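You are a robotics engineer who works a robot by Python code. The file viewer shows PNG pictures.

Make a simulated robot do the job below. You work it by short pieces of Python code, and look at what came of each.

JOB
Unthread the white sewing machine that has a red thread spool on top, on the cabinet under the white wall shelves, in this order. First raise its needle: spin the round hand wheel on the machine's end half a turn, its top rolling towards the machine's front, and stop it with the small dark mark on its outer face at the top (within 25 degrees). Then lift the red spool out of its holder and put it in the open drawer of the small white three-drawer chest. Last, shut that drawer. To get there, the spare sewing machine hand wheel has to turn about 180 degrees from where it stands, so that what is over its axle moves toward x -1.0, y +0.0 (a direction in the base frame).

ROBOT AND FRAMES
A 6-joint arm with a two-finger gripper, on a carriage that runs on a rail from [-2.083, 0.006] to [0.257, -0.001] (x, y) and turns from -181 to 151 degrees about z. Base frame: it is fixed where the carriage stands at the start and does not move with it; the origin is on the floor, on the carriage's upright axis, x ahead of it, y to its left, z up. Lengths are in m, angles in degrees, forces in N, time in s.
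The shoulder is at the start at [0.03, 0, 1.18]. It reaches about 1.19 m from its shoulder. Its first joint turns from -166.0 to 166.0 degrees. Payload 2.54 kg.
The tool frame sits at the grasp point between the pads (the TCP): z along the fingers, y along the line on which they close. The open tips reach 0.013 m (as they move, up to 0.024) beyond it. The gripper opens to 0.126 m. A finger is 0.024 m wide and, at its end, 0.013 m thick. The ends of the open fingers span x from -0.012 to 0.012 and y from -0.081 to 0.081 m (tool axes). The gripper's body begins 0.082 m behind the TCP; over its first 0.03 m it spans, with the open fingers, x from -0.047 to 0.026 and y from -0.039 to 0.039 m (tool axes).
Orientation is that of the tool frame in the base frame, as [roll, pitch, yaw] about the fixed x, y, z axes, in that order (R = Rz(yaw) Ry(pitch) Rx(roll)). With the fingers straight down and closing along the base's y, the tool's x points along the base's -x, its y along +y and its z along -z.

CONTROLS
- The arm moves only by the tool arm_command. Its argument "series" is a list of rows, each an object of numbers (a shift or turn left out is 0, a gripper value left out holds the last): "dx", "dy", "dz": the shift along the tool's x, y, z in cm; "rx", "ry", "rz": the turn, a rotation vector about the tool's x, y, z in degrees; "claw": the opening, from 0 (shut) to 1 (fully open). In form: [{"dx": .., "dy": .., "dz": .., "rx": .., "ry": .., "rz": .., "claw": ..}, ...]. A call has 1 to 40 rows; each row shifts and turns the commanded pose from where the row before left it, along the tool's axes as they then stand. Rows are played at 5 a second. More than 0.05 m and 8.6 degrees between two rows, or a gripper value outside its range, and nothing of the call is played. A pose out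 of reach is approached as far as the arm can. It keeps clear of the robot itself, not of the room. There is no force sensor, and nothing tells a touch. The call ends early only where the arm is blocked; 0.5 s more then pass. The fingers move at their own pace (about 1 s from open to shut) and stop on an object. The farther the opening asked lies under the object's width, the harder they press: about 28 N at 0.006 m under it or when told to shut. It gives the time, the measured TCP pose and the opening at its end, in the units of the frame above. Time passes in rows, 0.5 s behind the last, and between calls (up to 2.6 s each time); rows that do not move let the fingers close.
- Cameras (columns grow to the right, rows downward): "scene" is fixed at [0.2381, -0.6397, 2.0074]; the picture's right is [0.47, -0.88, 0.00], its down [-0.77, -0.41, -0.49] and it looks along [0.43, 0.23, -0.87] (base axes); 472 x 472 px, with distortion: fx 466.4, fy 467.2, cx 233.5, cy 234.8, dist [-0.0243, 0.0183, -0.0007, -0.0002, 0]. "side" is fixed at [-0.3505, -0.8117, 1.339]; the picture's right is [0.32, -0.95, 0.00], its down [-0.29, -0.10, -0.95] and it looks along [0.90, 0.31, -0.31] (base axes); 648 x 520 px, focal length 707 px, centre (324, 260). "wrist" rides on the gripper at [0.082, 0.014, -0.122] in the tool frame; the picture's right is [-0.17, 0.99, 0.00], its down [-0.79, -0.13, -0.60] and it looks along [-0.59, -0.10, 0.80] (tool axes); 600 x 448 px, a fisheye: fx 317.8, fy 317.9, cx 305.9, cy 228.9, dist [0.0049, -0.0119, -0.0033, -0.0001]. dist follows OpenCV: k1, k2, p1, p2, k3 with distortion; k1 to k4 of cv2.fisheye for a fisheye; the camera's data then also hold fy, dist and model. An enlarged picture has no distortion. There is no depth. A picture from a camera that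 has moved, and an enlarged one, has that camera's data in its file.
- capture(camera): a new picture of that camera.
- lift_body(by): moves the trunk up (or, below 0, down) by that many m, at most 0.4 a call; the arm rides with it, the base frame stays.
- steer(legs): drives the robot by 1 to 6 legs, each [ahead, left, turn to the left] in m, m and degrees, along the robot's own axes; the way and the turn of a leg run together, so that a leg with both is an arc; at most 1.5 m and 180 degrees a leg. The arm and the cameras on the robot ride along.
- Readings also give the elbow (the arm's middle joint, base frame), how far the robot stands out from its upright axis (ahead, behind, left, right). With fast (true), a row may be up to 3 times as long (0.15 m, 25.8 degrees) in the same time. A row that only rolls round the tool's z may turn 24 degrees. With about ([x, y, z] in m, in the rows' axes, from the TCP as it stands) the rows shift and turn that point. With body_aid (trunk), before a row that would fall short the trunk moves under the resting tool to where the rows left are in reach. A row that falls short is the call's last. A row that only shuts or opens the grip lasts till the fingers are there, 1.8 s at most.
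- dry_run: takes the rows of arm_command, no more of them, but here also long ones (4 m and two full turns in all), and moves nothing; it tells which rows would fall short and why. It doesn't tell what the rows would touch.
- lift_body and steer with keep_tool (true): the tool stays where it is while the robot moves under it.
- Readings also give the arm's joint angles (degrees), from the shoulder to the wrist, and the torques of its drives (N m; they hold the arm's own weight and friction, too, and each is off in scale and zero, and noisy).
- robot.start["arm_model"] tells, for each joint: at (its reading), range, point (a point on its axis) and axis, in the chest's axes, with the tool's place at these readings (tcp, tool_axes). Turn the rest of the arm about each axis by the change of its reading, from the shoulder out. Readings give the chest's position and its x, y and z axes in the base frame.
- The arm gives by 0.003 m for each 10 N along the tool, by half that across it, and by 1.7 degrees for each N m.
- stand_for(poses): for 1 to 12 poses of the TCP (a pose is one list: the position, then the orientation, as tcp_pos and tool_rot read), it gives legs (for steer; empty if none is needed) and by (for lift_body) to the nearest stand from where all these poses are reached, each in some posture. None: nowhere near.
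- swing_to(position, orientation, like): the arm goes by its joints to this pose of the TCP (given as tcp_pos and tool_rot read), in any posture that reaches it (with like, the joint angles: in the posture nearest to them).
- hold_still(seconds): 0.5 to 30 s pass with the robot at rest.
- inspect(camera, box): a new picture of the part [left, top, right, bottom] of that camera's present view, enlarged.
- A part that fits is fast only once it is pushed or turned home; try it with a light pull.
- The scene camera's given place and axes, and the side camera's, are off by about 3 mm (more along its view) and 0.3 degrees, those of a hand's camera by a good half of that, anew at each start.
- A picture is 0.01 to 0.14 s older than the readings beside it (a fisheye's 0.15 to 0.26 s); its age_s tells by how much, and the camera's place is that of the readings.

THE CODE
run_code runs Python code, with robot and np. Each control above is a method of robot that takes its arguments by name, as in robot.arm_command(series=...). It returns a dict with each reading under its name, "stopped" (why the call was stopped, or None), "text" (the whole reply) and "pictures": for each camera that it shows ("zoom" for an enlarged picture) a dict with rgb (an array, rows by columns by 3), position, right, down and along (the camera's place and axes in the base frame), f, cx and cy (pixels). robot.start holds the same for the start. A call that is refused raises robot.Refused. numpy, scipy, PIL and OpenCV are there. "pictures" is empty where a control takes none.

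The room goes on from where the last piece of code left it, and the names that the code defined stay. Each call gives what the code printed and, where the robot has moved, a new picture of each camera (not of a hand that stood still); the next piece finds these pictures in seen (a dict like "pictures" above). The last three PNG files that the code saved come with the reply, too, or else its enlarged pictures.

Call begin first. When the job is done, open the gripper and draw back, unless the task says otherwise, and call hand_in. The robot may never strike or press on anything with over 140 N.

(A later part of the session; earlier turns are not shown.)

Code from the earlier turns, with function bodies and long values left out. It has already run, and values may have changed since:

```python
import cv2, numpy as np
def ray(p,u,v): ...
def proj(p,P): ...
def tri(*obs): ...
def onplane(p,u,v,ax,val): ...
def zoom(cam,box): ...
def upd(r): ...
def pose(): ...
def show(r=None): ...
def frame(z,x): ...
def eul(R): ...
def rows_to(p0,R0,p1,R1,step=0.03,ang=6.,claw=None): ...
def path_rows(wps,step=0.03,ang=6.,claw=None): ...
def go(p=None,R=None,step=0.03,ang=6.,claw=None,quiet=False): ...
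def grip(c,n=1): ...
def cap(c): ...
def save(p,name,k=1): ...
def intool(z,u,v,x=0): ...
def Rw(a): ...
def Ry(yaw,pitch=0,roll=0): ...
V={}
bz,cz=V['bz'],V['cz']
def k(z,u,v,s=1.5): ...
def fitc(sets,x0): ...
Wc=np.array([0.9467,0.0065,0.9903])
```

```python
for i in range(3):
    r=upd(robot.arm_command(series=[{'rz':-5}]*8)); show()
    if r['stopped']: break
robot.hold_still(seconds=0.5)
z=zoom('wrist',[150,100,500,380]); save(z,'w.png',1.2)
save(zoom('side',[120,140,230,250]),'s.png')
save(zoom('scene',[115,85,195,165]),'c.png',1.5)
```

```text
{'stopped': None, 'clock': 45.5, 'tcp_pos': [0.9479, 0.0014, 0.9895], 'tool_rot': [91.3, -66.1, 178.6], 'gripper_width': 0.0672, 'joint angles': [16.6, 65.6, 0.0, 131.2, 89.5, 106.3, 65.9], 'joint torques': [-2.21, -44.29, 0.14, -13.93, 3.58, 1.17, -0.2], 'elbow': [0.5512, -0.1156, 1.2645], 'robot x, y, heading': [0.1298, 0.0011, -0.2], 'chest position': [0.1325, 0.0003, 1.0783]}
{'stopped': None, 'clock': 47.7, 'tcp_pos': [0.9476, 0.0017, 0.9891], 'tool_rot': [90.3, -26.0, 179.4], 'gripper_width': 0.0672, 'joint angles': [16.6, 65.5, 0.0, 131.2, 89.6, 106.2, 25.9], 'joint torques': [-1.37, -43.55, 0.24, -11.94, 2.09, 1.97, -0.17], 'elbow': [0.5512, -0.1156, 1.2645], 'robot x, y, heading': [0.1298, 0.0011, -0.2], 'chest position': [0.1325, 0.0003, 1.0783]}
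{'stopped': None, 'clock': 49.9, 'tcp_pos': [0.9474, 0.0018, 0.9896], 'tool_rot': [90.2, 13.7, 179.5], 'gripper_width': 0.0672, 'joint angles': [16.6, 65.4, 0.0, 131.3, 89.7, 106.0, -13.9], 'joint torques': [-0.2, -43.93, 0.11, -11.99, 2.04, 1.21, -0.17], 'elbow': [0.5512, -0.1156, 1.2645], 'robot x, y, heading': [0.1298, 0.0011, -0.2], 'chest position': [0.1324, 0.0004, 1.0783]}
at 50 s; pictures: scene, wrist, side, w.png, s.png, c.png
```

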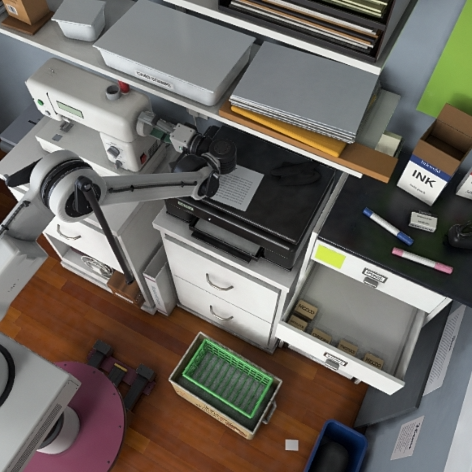

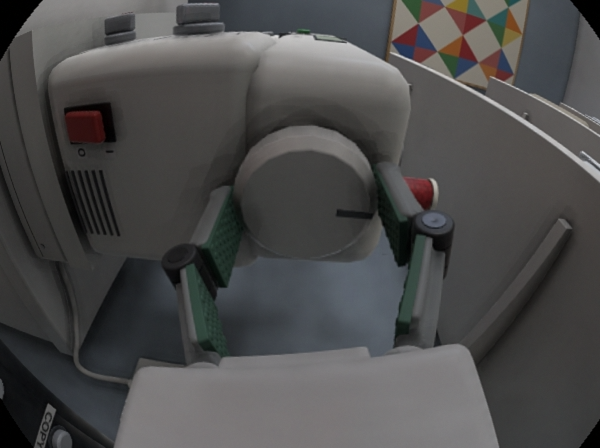

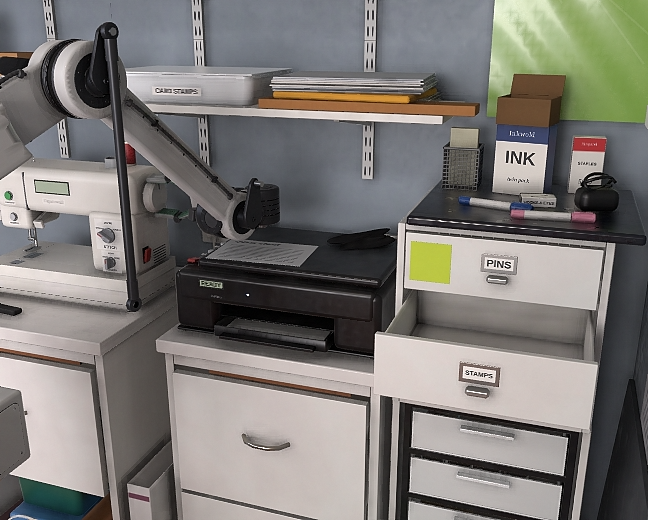

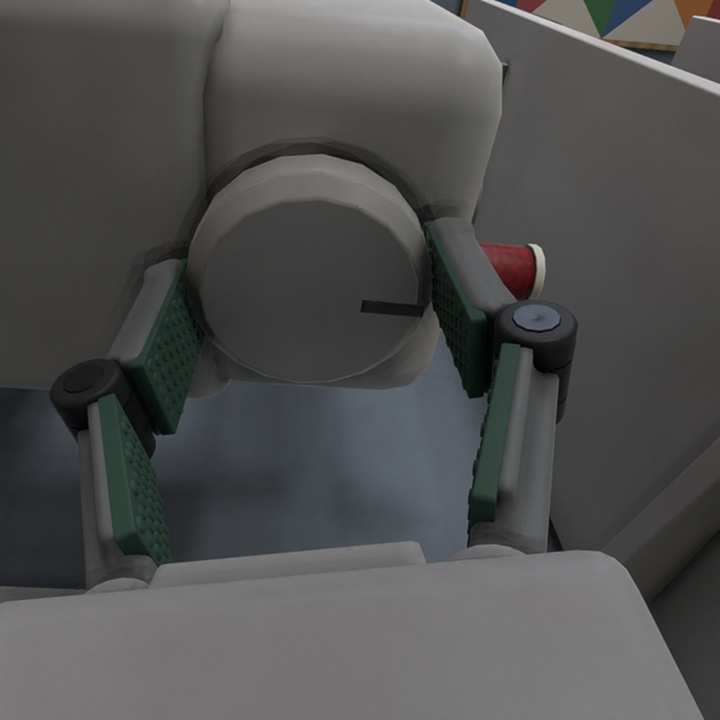

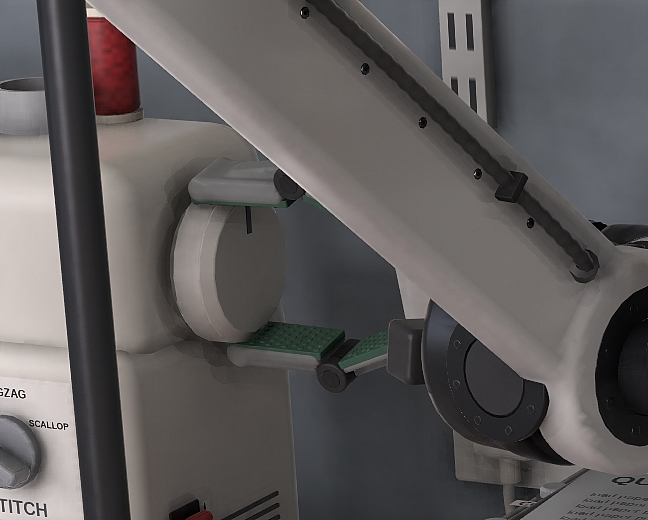

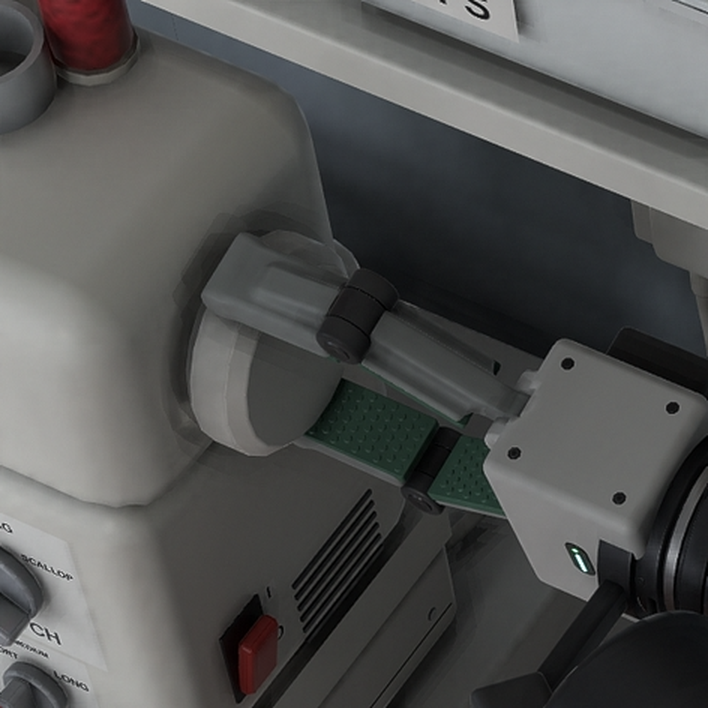

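```python
grip(0.62,2); grip(0.8,2)
go([Wc[0],-0.055,Wc[2]],None,step=0.012)
robot.hold_still(seconds=0.5)
V['f']=cap('wrist')
go([Wc[0],-0.06,Wc[2]+0.005],Rw(0),ang=8)
robot.hold_still(seconds=0.5)
V['g']=cap('wrist'); V['gz']=zoom('wrist',[210,70,430,290]); save(V['gz'],'w.png',1.5)
save(V['f'],'vf.png',2)
```

```text
width 0.0762 [0.9461, 0.0023, 0.9913] None
width 0.0992 [0.9462, 0.0023, 0.9912] None
{'stopped': None, 'clock': 53.7, 'tcp_pos': [0.9465, -0.0573, 0.9912], 'tool_rot': [90.2, 14.1, -179.9], 'gripper_width': 0.0992, 'joint angles': [20.4, 67.8, 0.0, 128.4, 89.8, 110.5, -14.1], 'joint torques': [-0.51, -40.61, 0.17, -12.56, 1.62, 0.04, -0.1], 'elbow': [0.5526, -0.1438, 1.2474], 'robot x, y, heading': [0.1298, 0.0011, -0.1], 'chest position': [0.1313, 0.0003, 1.0787]}
{'stopped': None, 'clock': 57.6, 'tcp_pos': [0.9464, -0.0599, 0.9943], 'tool_rot': [-68.2, -89.8, -21.9], 'gripper_width': 0.0992, 'joint angles': [20.5, 67.6, 0.0, 128.2, 90.1, 110.5, 90.2], 'joint torques': [-1.01, -41.21, 0.2, -12.44, 1.47, -0.08, -0.15], 'elbow': [0.549, -0.1463, 1.2488], 'robot x, y, heading': [0.1298, 0.0011, -0.2], 'chest position': [0.1312, 0.0002, 1.0787]}
at 58 s; pictures: scene, wrist, side, w.png, vf.png
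```

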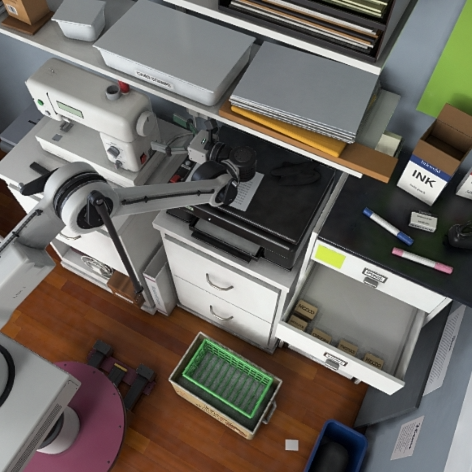

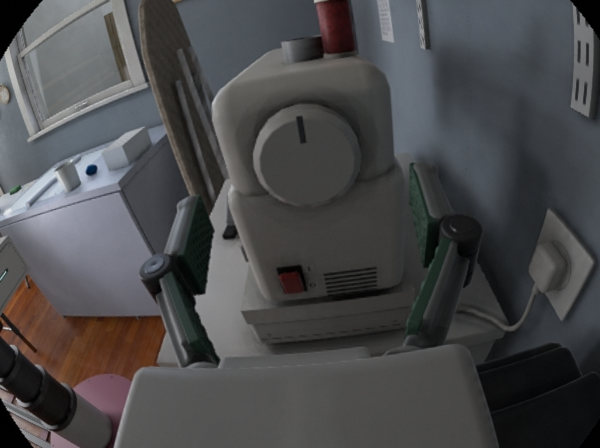

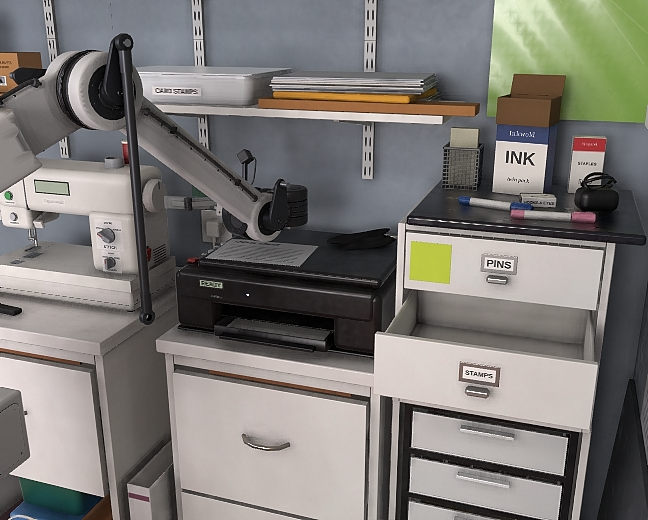

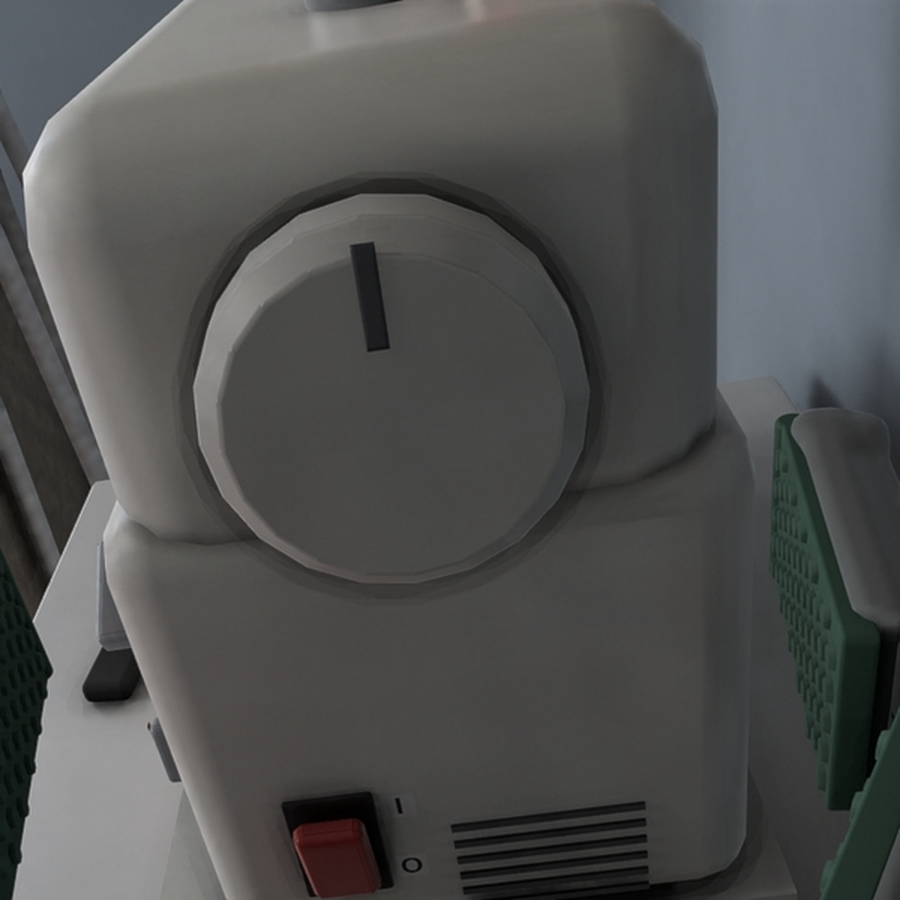

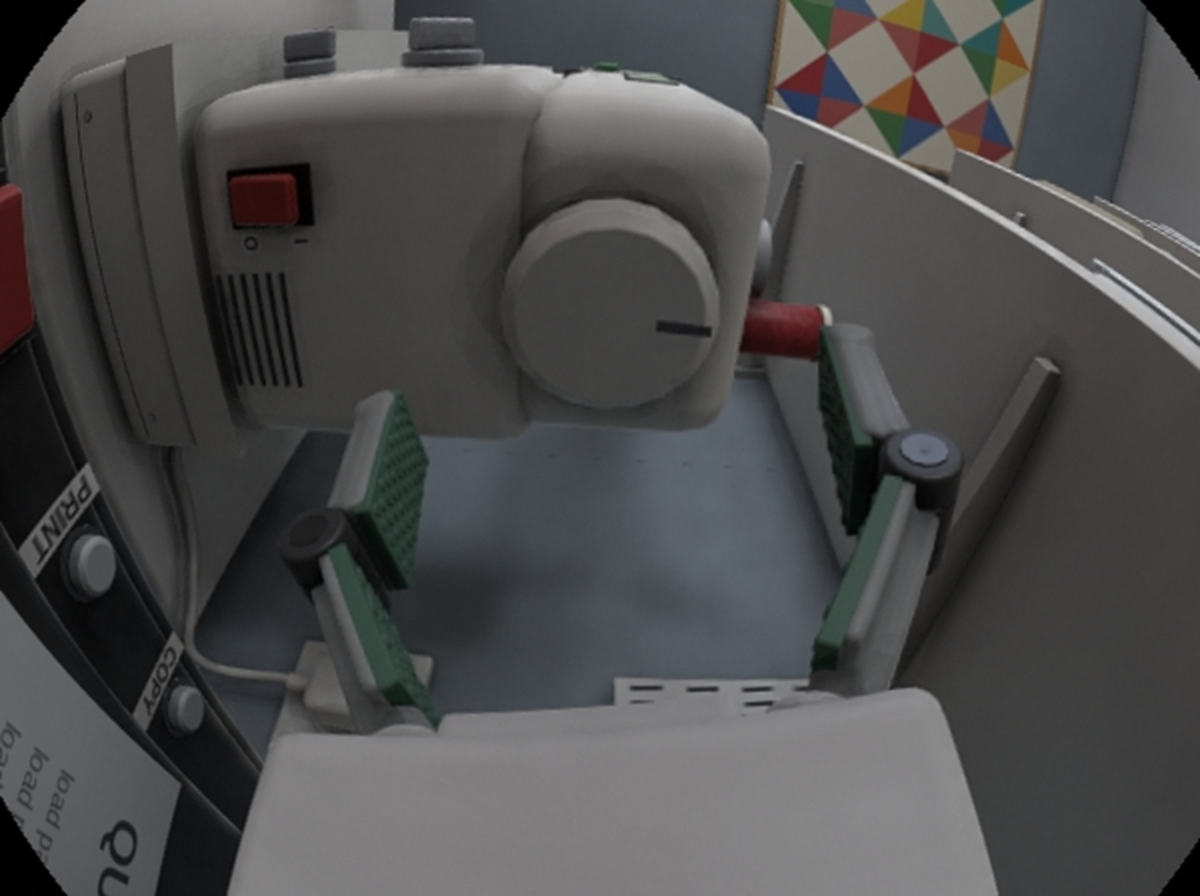

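```python
gz=V['gz']
a=onplane(*k(gz,362,243),1,0.0065); b=onplane(*k(gz,378,350),1,0.0065); print(a,b,np.degrees(np.arctan2(a[0]-b[0],a[2]-b[2])))
print('bracket tip',tri((V['f'],1046/2,366/2),(V['e'],73,161)))
tip=tri((V['f'],1046/2,366/2),(V['e'],73,161))[0]
zs=tri((V['f'],1060/2,372/2),(V['e'],69,161)); print(zs)
for u,v in [(770,106),(900,163),(1050,243),(1190,355)]:
    print('shelf edge',onplane(V['f'],u/2,v/2,2,zs[0][2]))
for u,v in [(200,98),(130,152),(60,218),(5,300)]:
    print('shelf edge e',onplane(V['e'],u,v,2,zs[0][2]))
print('far bracket tip',onplane(V['f'],800/2,163/2,2,tip[2]))
print('spool top',tri((V['f'],826/2,330/2),(V['e'],182,77),k(V['dz'],852,347),(V['a'],832/2,73/2),(V['b'],774/2,41/2)))
save(V['e'],'ve.png',2); save(V['d'],'vd.png',2)
```

```text
[0.9472 0.0065 1.0245] [0.9467 0.0065 1.0065] 1.7052498882277998
bracket tip (array([0.9477, 0.016 , 1.169 ]), array([0.0021, 0.0021]))
(array([0.9481, 0.0147, 1.1745]), array([0.0004, 0.0004]))
shelf edge [0.9087 0.6044 1.1745]
shelf edge [0.9065 0.2209 1.1745]
shelf edge [0.9038 0.0504 1.1745]
shelf edge [ 0.9065 -0.0438  1.1745]
shelf edge e [0.9049 0.3658 1.1745]
shelf edge e [0.9122 0.1093 1.1745]
shelf edge e [ 0.9163 -0.0166  1.1745]
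shelf edge e [ 0.9116 -0.0963  1.1745]
far bracket tip [0.949  0.4261 1.169 ]
spool top (array([0.9852, 0.1007, 1.0999]), array([0.0021, 0.0024, 0.0011, 0.0012, 0.002 ]))
at 58 s; pictures: ve.png, vd.png
```

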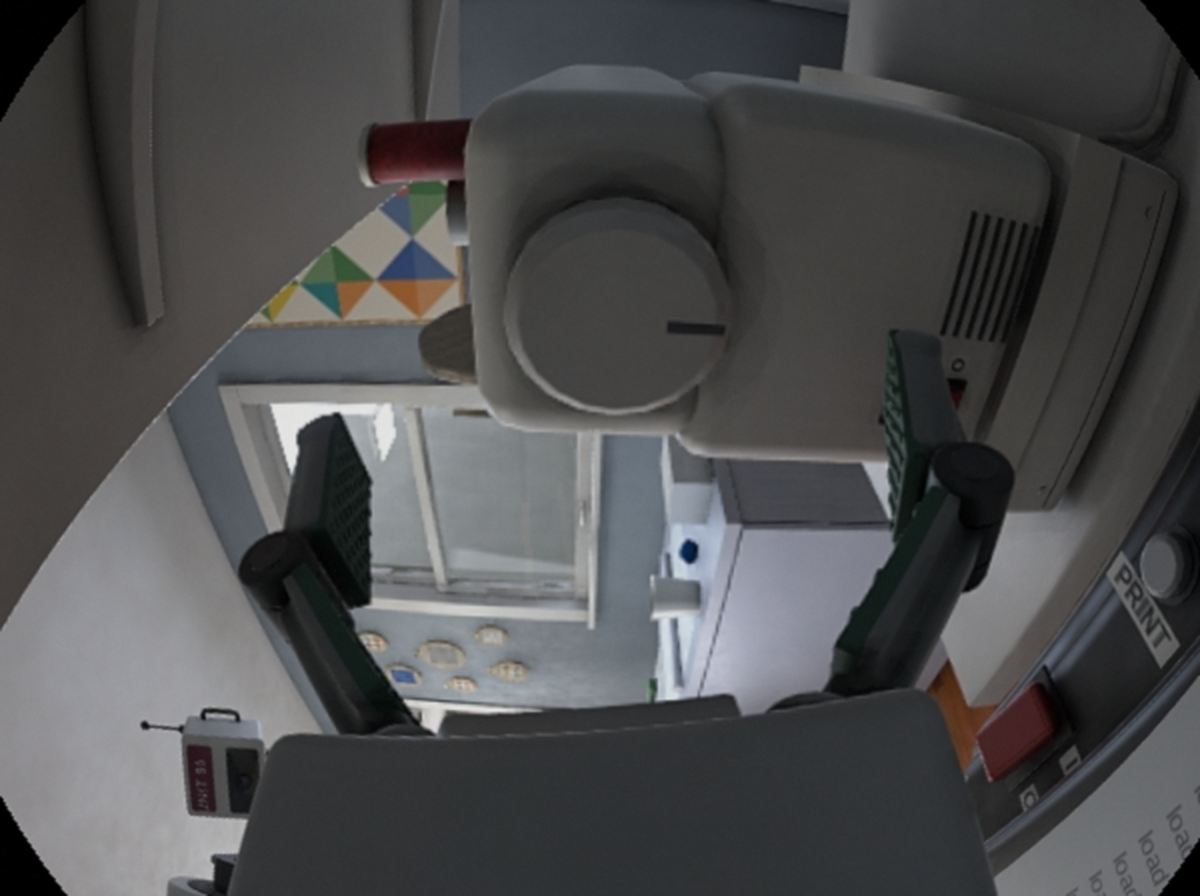

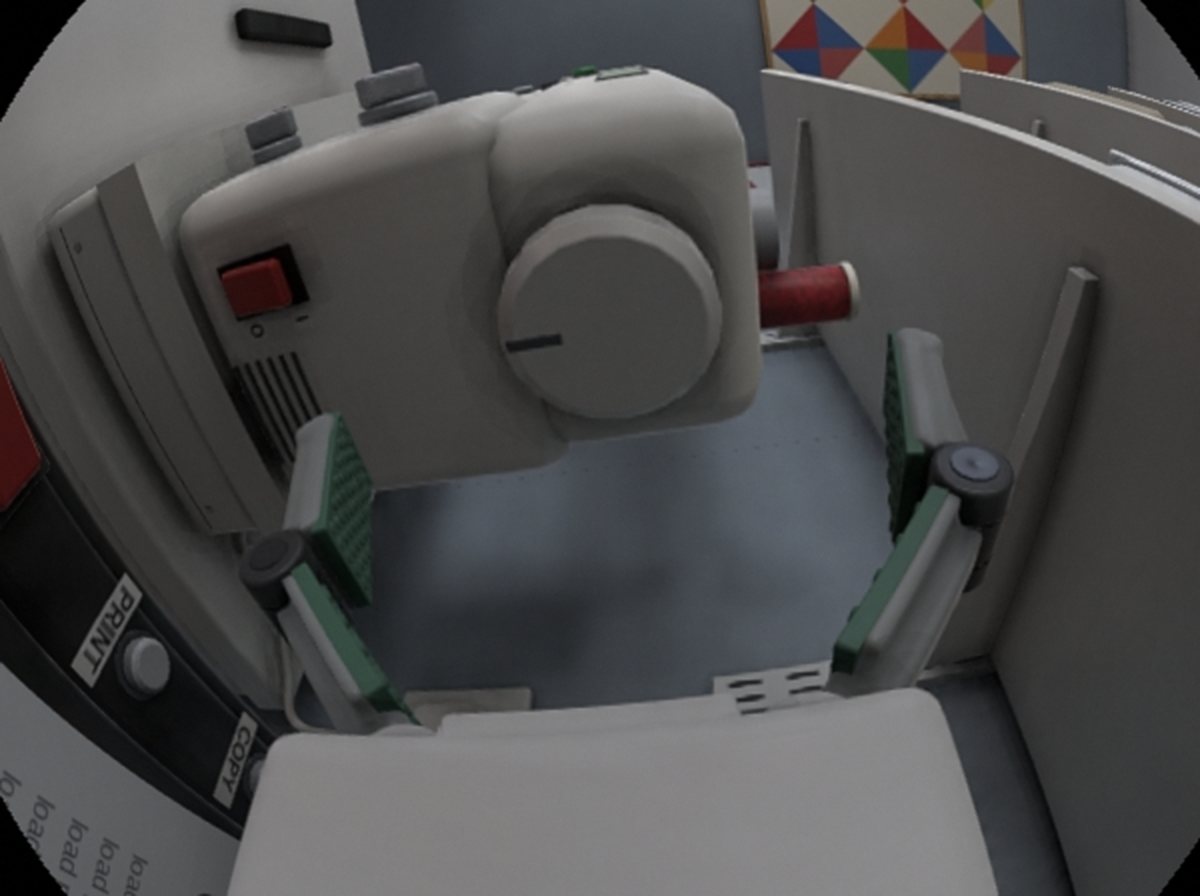

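```python
go([0.84,-0.07,1.02],Ry(75),quiet=True)
go([0.75,-0.03,1.07],Ry(55))
r=upd(robot.steer(legs=[[-0.13,0,0]])); show()
go([0.68,0.06,1.09],Ry(25))
Rs=Ry(0,5)
try:
    r=upd(robot.swing_to(position=[0.70,0.10,1.092],orientation=eul(Rs),like=[-13,15,0,160,112,-14,68])); show()
except robot.Refused as e: print('refused',e)
```

```text
{'stopped': None, 'clock': 60.8, 'tcp_pos': [0.7501, -0.0303, 1.0684], 'tool_rot': [113.6, -89.8, 121.4], 'gripper_width': 0.0992, 'joint angles': [26.2, 33.7, 0.0, 157.7, 89.9, 81.2, 89.8], 'joint torques': [-0.48, -24.62, 0.17, -7.17, 1.71, -0.13, -0.2], 'elbow': [0.3875, -0.109, 1.4491], 'robot x, y, heading': [0.1299, 0.0011, -0.2], 'chest position': [0.1312, 0.0004, 1.0787]}
{'stopped': None, 'clock': 62.3, 'tcp_pos': [0.62, -0.0295, 1.0682], 'tool_rot': [104.0, -89.8, 131.0], 'gripper_width': 0.0992, 'joint angles': [26.1, 33.8, 0.0, 157.7, 89.9, 81.2, 89.8], 'joint torques': [-0.77, -24.91, 0.08, -7.42, 1.56, 0.0, -0.16], 'elbow': [0.2546, -0.107, 1.4499], 'robot x, y, heading': [-0.0001, 0.0017, 0.4], 'chest position': [0.0016, 0.0008, 1.0794]}
{'stopped': None, 'clock': 64.1, 'tcp_pos': [0.6793, 0.0611, 1.0903], 'tool_rot': [125.0, -89.8, 80.2], 'gripper_width': 0.0992, 'joint angles': [5.1, 26.5, 0.0, 160.5, 89.8, 30.3, 90.0], 'joint torques': [-1.34, -22.23, 0.1, -8.12, 0.94, -0.09, -0.21], 'elbow': [0.2293, -0.0191, 1.4785], 'robot x, y, heading': [-0.0029, 0.0023, -0.2], 'chest position': [0.0011, 0.0008, 1.0794]}
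{'stopped': None, 'clock': 65.9, 'tcp_pos': [0.699, 0.101, 1.0916], 'tool_rot': [-179.2, -84.9, -0.7], 'gripper_width': 0.0992, 'joint angles': [-12.9, 23.2, 0.0, 155.8, 112.1, -13.7, 68.5], 'joint torques': [-1.33, -21.83, 0.21, -9.17, -0.22, 0.42, -0.19], 'elbow': [0.2046, 0.0402, 1.4902], 'robot x, y, heading': [-0.0029, 0.0023, -0.2], 'chest position': [0.001, 0.0, 1.0783]}
at 66 s; pictures: scene, wrist, side
```

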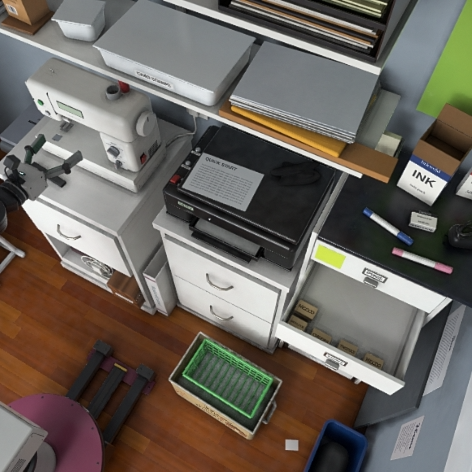

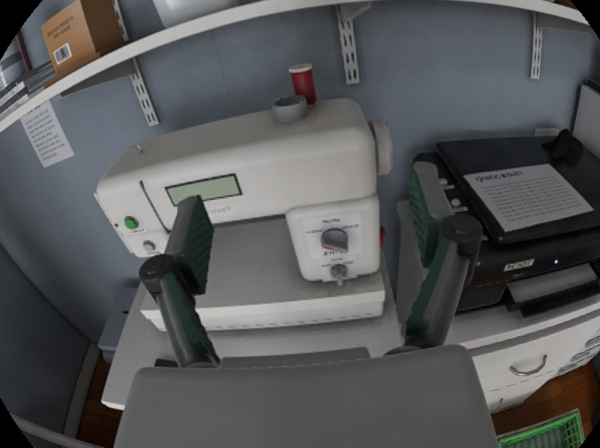

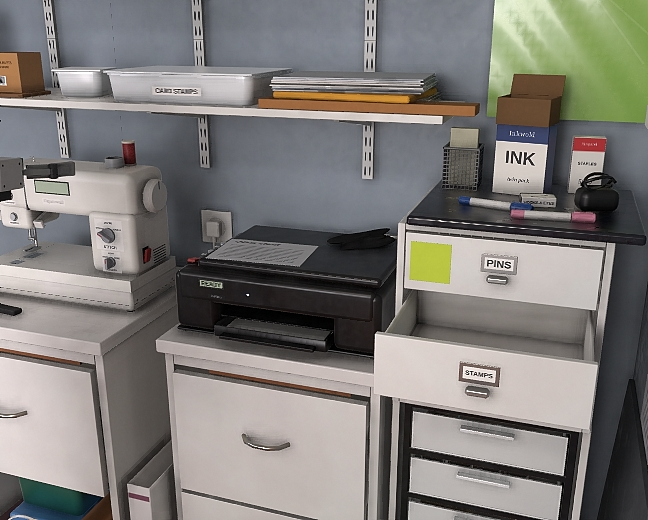

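```python
V['h']=cap('wrist'); V['hz']=zoom('wrist',[250,40,350,140])
go([0.85,0.10,1.092],Rs,claw=0.5)
robot.hold_still(seconds=0.5)
V['i']=cap('wrist')
c=proj(V['i'],[0.985,0.1,1.07])[0]; print(c)
V['iz']=zoom('wrist',[int(c[0]-55),int(c[1]-55),int(c[0]+55),int(c[1]+55)])
V['is']=zoom('side',[0,90,180,234])
save(V['hz'],'h.png',1.5);save(V['iz'],'i.png',1.5);save(V['is'],'is.png',2)
```

```text
{'stopped': None, 'clock': 67.6, 'tcp_pos': [0.8505, 0.1013, 1.0933], 'tool_rot': [-179.3, -84.9, -0.6], 'gripper_width': 0.0611, 'joint angles': [-9.7, 34.1, 0.0, 143.9, 118.7, -10.8, 61.8], 'joint torques': [-0.57, -28.59, 0.28, -11.77, -0.28, 0.68, -0.11], 'elbow': [0.2765, 0.0418, 1.4493], 'robot x, y, heading': [-0.0029, 0.0023, -0.2], 'chest position': [0.001, -0.0001, 1.0783]}
[310.9439 137.7025]
at 68 s; pictures: scene, wrist, side, h.png, i.png, is.png
```

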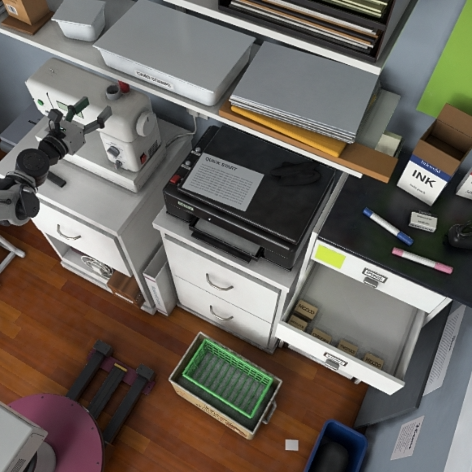

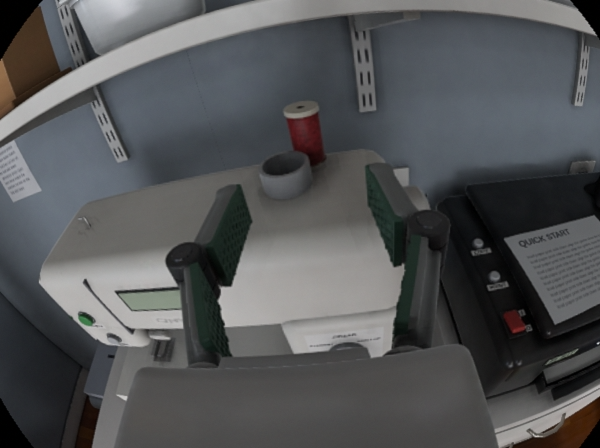

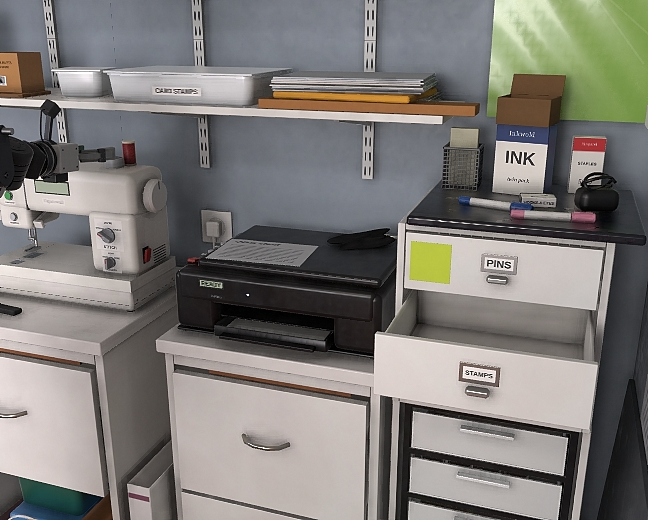

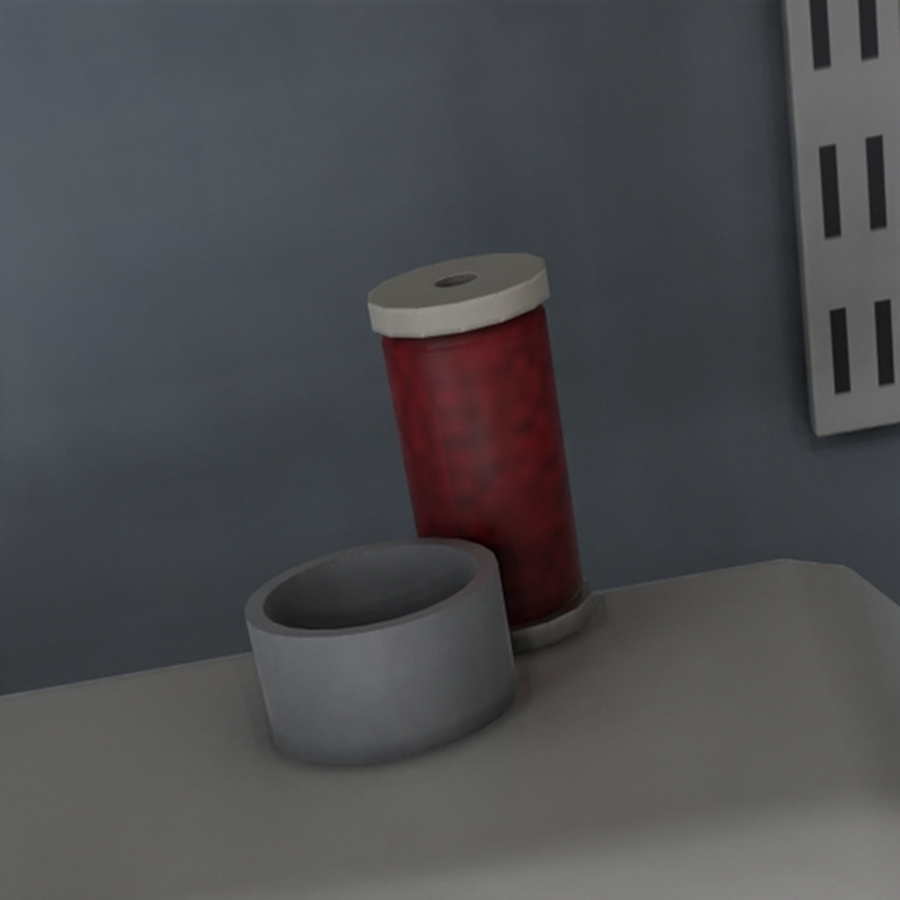

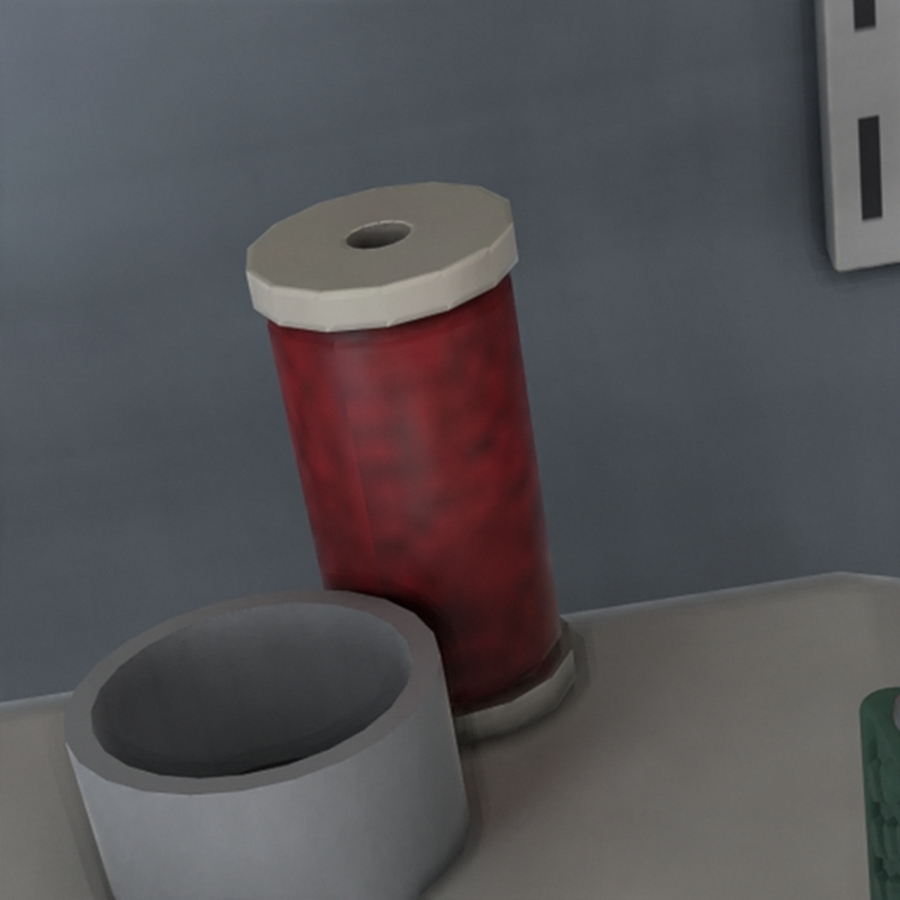

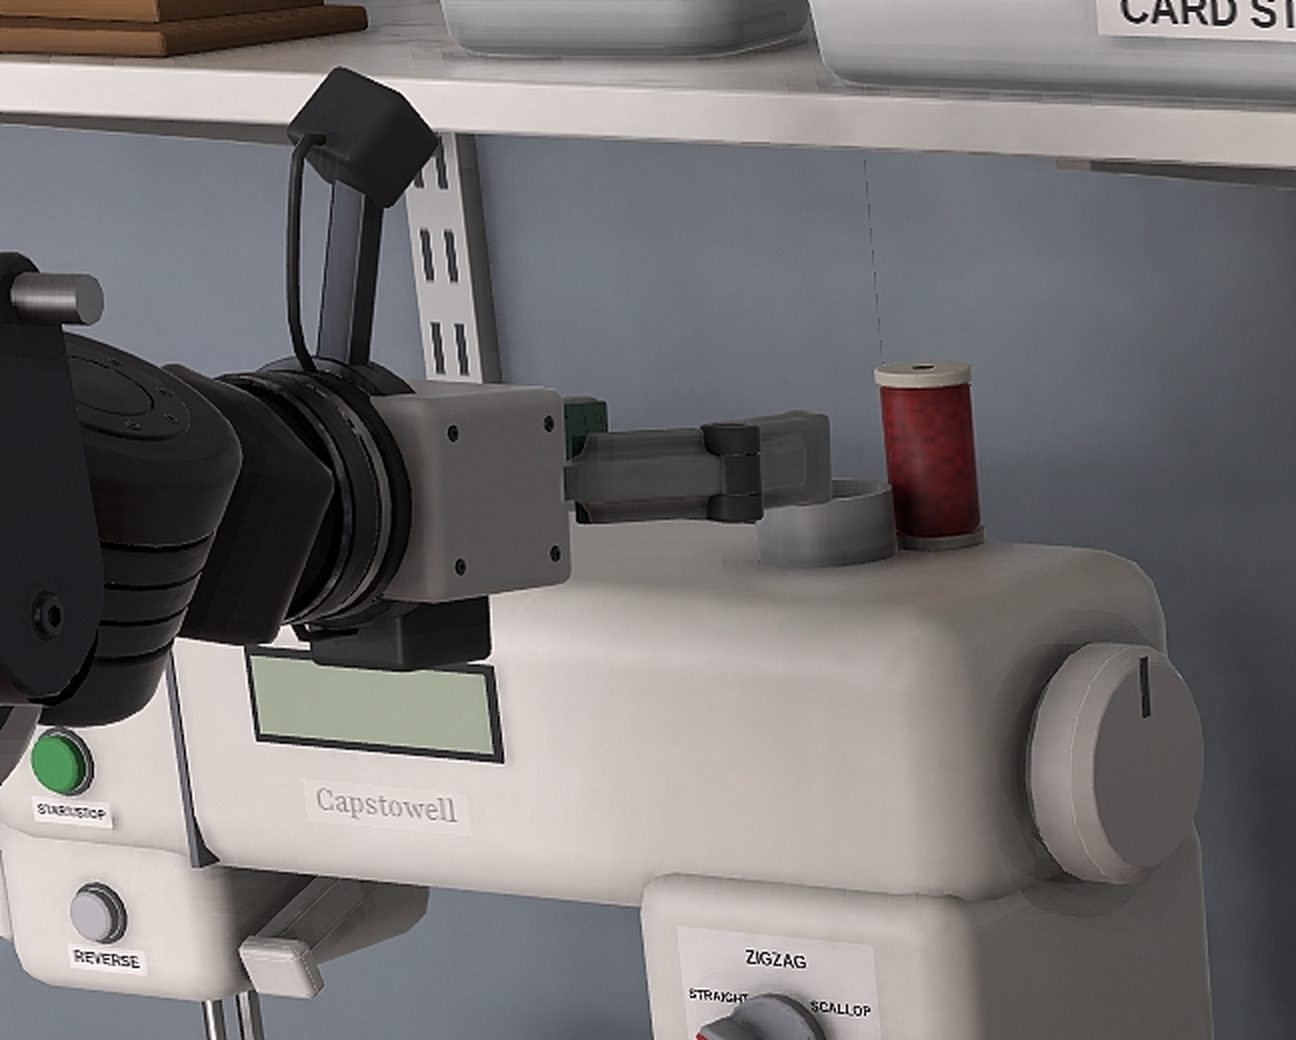

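```python
hz,iz=V['hz'],V['iz']
T=tri(k(hz,456,280),k(iz,379,235),k(bz,303,190),(V['a'],832/2,73/2)); print('spool top',T)
zt=T[0][2]
e1=onplane(*k(iz,247,255),2,zt); e2=onplane(*k(iz,512,212),2,zt); print('top dia',np.linalg.norm(e1-e2),(e1+e2)/2)
print('flange bottom front',onplane(*k(iz,520,730),0,T[0][0]-0.013))
print('cup',tri(k(hz,371,586),k(iz,252,690),k(bz,181,358)))
print('display corner',tri((V['h'],235,174),(V['a'],626/2,209/2),(V['b'],556/2,193/2)))
print('display corner2',tri((V['h'],165,187),(V['i'],114,291),(V['a'],562/2,196/2)))
p,R=pose(); z=V['is']
def intool_y(z,u,v,y):
    o,d=ray(*k(z,u,v,2)); o=R.T@(o-p); d=R.T@d; return o+d*(y-o[1])/d[1]
for n,a in dict(body_ft=(562,392,.039),body_fb=(571,580,.039),body_bb=(420,600,.039),box_fb=(492,660,.02),box_fb2=(492,660,.028),box_bb=(408,671,.02),cam_f=(440,140,.026),cam_low=(388,208,.026),tip=(830,460,.04)).items(): print(n,intool_y(z,*a))
print('shelf edge',[onplane(V['i'],u,v,2,1.174) for u,v in [(100,83),(300,19),(450,10)]])
```

```text
spool top (array([0.9872, 0.1031, 1.0986]), array([0.0009, 0.0005, 0.0008, 0.0005]))
top dia 0.028627987257968137 [0.987  0.1036 1.0986]
flange bottom front [0.9742 0.0966 1.0438]
cup (array([0.9587, 0.1231, 1.0638]), array([0.0007, 0.001 , 0.0012]))
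display corner (array([0.8795, 0.1882, 1.0213]), array([0.0021, 0.0026, 0.0011]))
display corner2 (array([0.8785, 0.2787, 1.0212]), array([0.001 , 0.0015, 0.0007]))
body_ft [ 0.0294  0.039  -0.0832]
body_fb [-0.0199  0.039  -0.0833]
body_bb [-0.0195  0.039  -0.1435]
box_fb [-0.0415  0.02   -0.0929]
box_fb2 [-0.0399  0.028  -0.103 ]
box_bb [-0.0408  0.02   -0.1262]
cam_f [ 0.0942  0.026  -0.1098]
cam_low [ 0.0776  0.026  -0.131 ]
tip [0.0036 0.04   0.0329]
shelf edge [array([0.9119, 0.2166, 1.174 ]), array([0.9333, 0.0908, 1.174 ]), array([0.9291, 0.0005, 1.174 ])]
at 68 s; pictures: none, as the robot has not moved
```

```python
go([0.93,0.103,1.088],Rs,step=0.02)
go([0.979,0.103,1.086],Rs,step=0.01)
robot.hold_still(seconds=0.5)
save(zoom('wrist',[200,100,420,320]),'w.png',1.5)
save(zoom('side',[40,90,180,202]),'s.png',1.5)
```

```text
{'stopped': None, 'clock': 69.3, 'tcp_pos': [0.9306, 0.101, 1.0871], 'tool_rot': [175.7, -85.0, 4.0], 'gripper_width': 0.0611, 'joint angles': [-8.7, 41.4, 0.0, 138.0, 118.6, -10.3, 61.4], 'joint torques': [-0.9, -32.61, 0.11, -12.93, -0.25, 0.7, -0.13], 'elbow': [0.3226, 0.0479, 1.4149], 'robot x, y, heading': [-0.0028, 0.0023, -0.2], 'chest position': [0.001, 0.0, 1.0783]}
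{'stopped': None, 'clock': 70.8, 'tcp_pos': [0.977, 0.1022, 1.0857], 'tool_rot': [-177.1, -85.2, -2.9], 'gripper_width': 0.0611, 'joint angles': [-8.0, 45.7, 0.0, 133.7, 121.4, -9.2, 59.2], 'joint torques': [-0.46, -35.36, 0.11, -13.69, -0.21, 0.75, -0.12], 'elbow': [0.3484, 0.046, 1.3917], 'robot x, y, heading': [-0.0028, 0.0023, -0.2], 'chest position': [0.001, 0.0, 1.0783]}
at 71 s; pictures: scene, wrist, side, w.png, s.png
```

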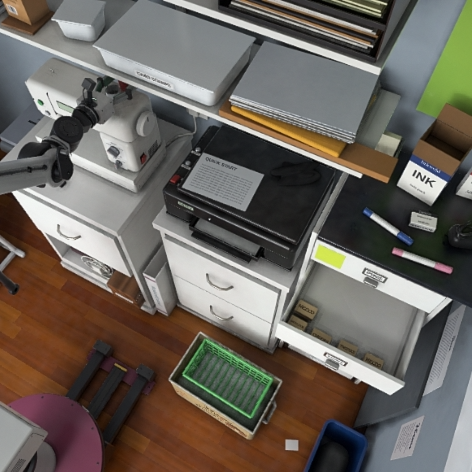

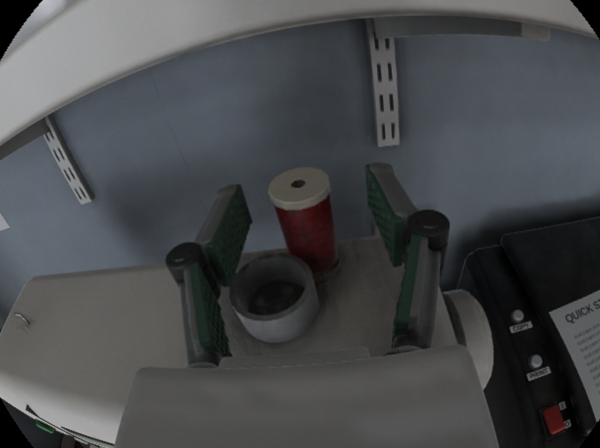

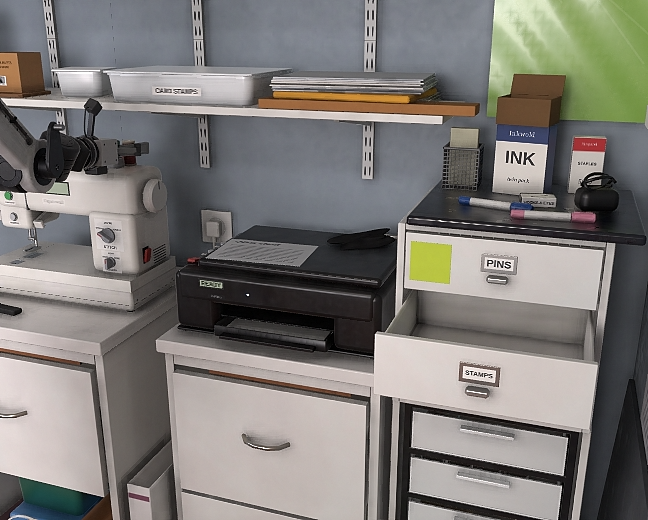

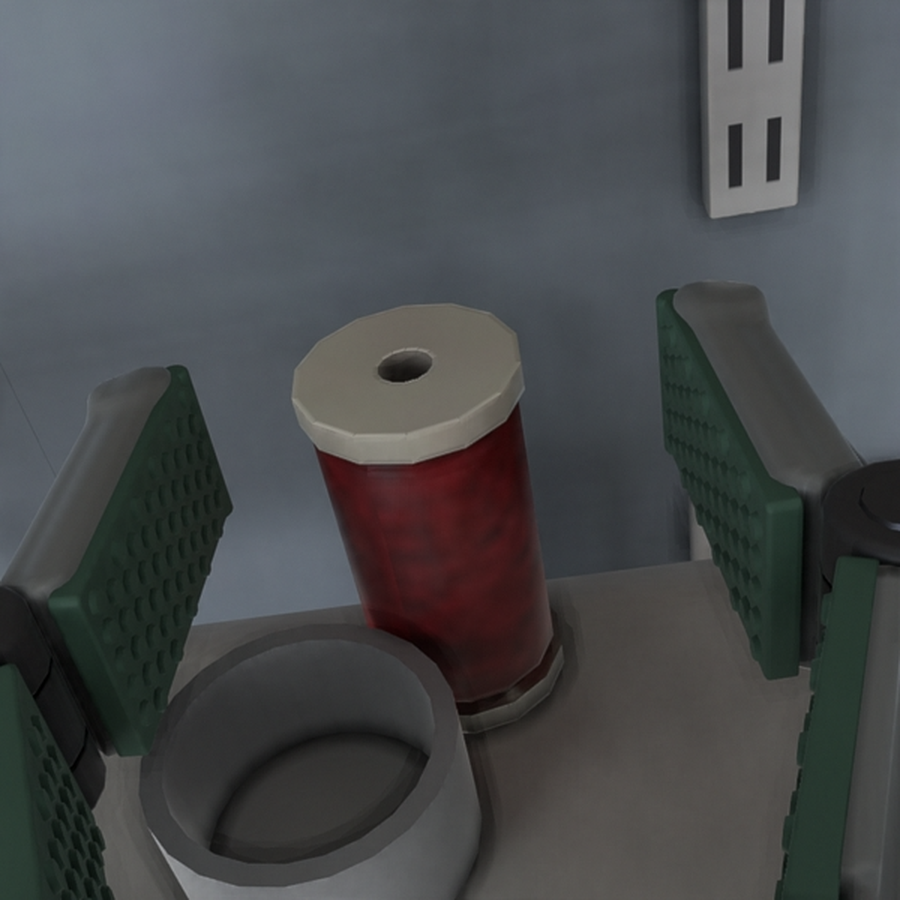

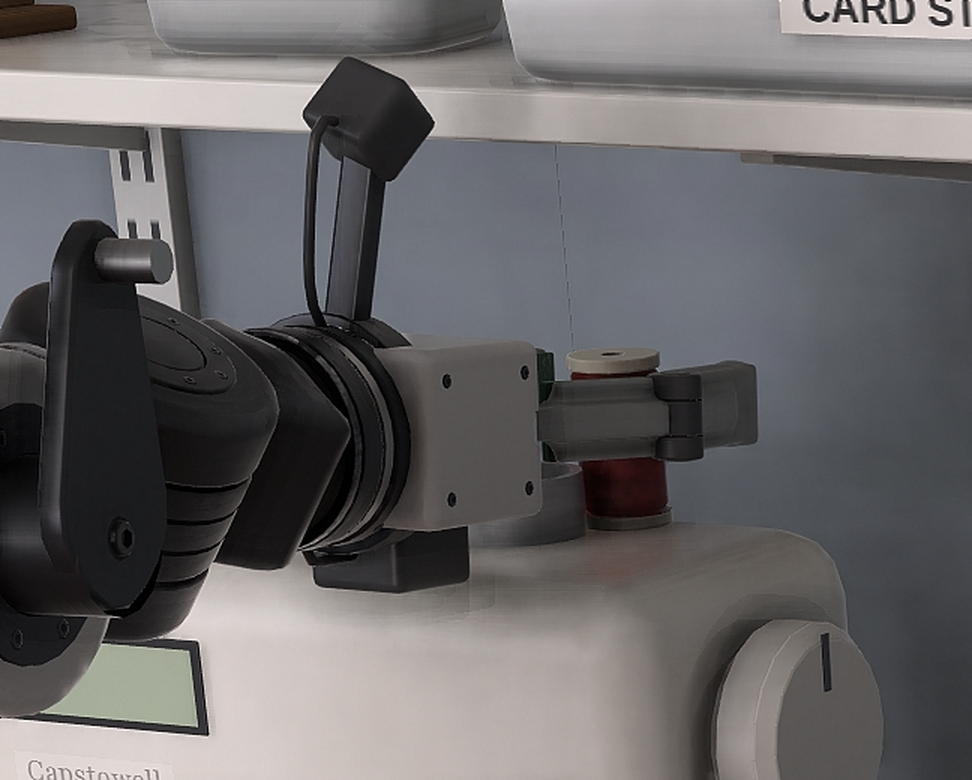

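```python
z=zoom('wrist',[200,100,420,320]); p,R=pose()
T=tri(k(z,405,365),k(iz,379,235),k(bz,303,190)); print(T, R.T@(T[0]-p))
X=onplane(*k(z,405,365),2,1.0986); print(X,R.T@(X-p))
def intool_x(z,u,v,x):
    o,d=ray(*k(z,u,v)); o=R.T@(o-p); d=R.T@d; return o+d*(x-o[0])/d[0]
print('pad corners',intool_x(z,186,367,.012),intool_x(z,657,293,.012))
dy=(R.T@(X-p))[1]-(intool_x(z,186,367,.012)[1]+intool_x(z,657,293,.012)[1])/2
print('dy',dy)
if abs(dy)<0.005:
    r=upd(robot.arm_command(series=[{'dy':float(dy*100),'dz':0.15}])); show()
    grip(0.30,2); grip(0.14,3); show()
    save(zoom('wrist',[200,100,420,320]),'w.png',1.5)
```

```text
(array([0.9874, 0.1035, 1.0984]), array([0.0008, 0.0002, 0.0009])) [ 0.0135 -0.0014  0.0093]
[0.9858 0.1035 1.0986] [ 0.0136 -0.0014  0.0077]
pad corners [ 0.012  -0.0324  0.0192] [0.012  0.0318 0.0203]
dy -0.0011222083760252816
{'stopped': None, 'clock': 72.0, 'tcp_pos': [0.9793, 0.1034, 1.0859], 'tool_rot': [-177.2, -85.2, -2.7], 'gripper_width': 0.0611, 'joint angles': [-8.2, 46.0, 0.0, 133.5, 120.8, -9.3, 59.7], 'joint torques': [-0.62, -36.14, 0.09, -13.44, -0.04, 0.73, -0.21], 'elbow': [0.346, 0.0436, 1.3879], 'robot x, y, heading': [-0.0028, 0.0023, -0.2], 'chest position': [0.0011, -0.0001, 1.0783]}
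width 0.0364 [0.9792, 0.1033, 1.086] None
width 0.022 [0.9791, 0.1033, 1.086] None
{'stopped': None, 'clock': 74.2, 'tcp_pos': [0.9791, 0.1033, 1.086], 'tool_rot': [-177.1, -85.3, -2.7], 'gripper_width': 0.022, 'joint angles': [-8.2, 45.9, 0.0, 133.5, 120.9, -9.3, 59.6], 'joint torques': [-0.94, -35.69, 0.14, -13.56, -0.2, 0.67, -0.14], 'elbow': [0.346, 0.0436, 1.3879], 'robot x, y, heading': [-0.0028, 0.0023, -0.2], 'chest position': [0.0011, 0.0, 1.0783]}
at 74 s; pictures: scene, wrist, side, w.png
```

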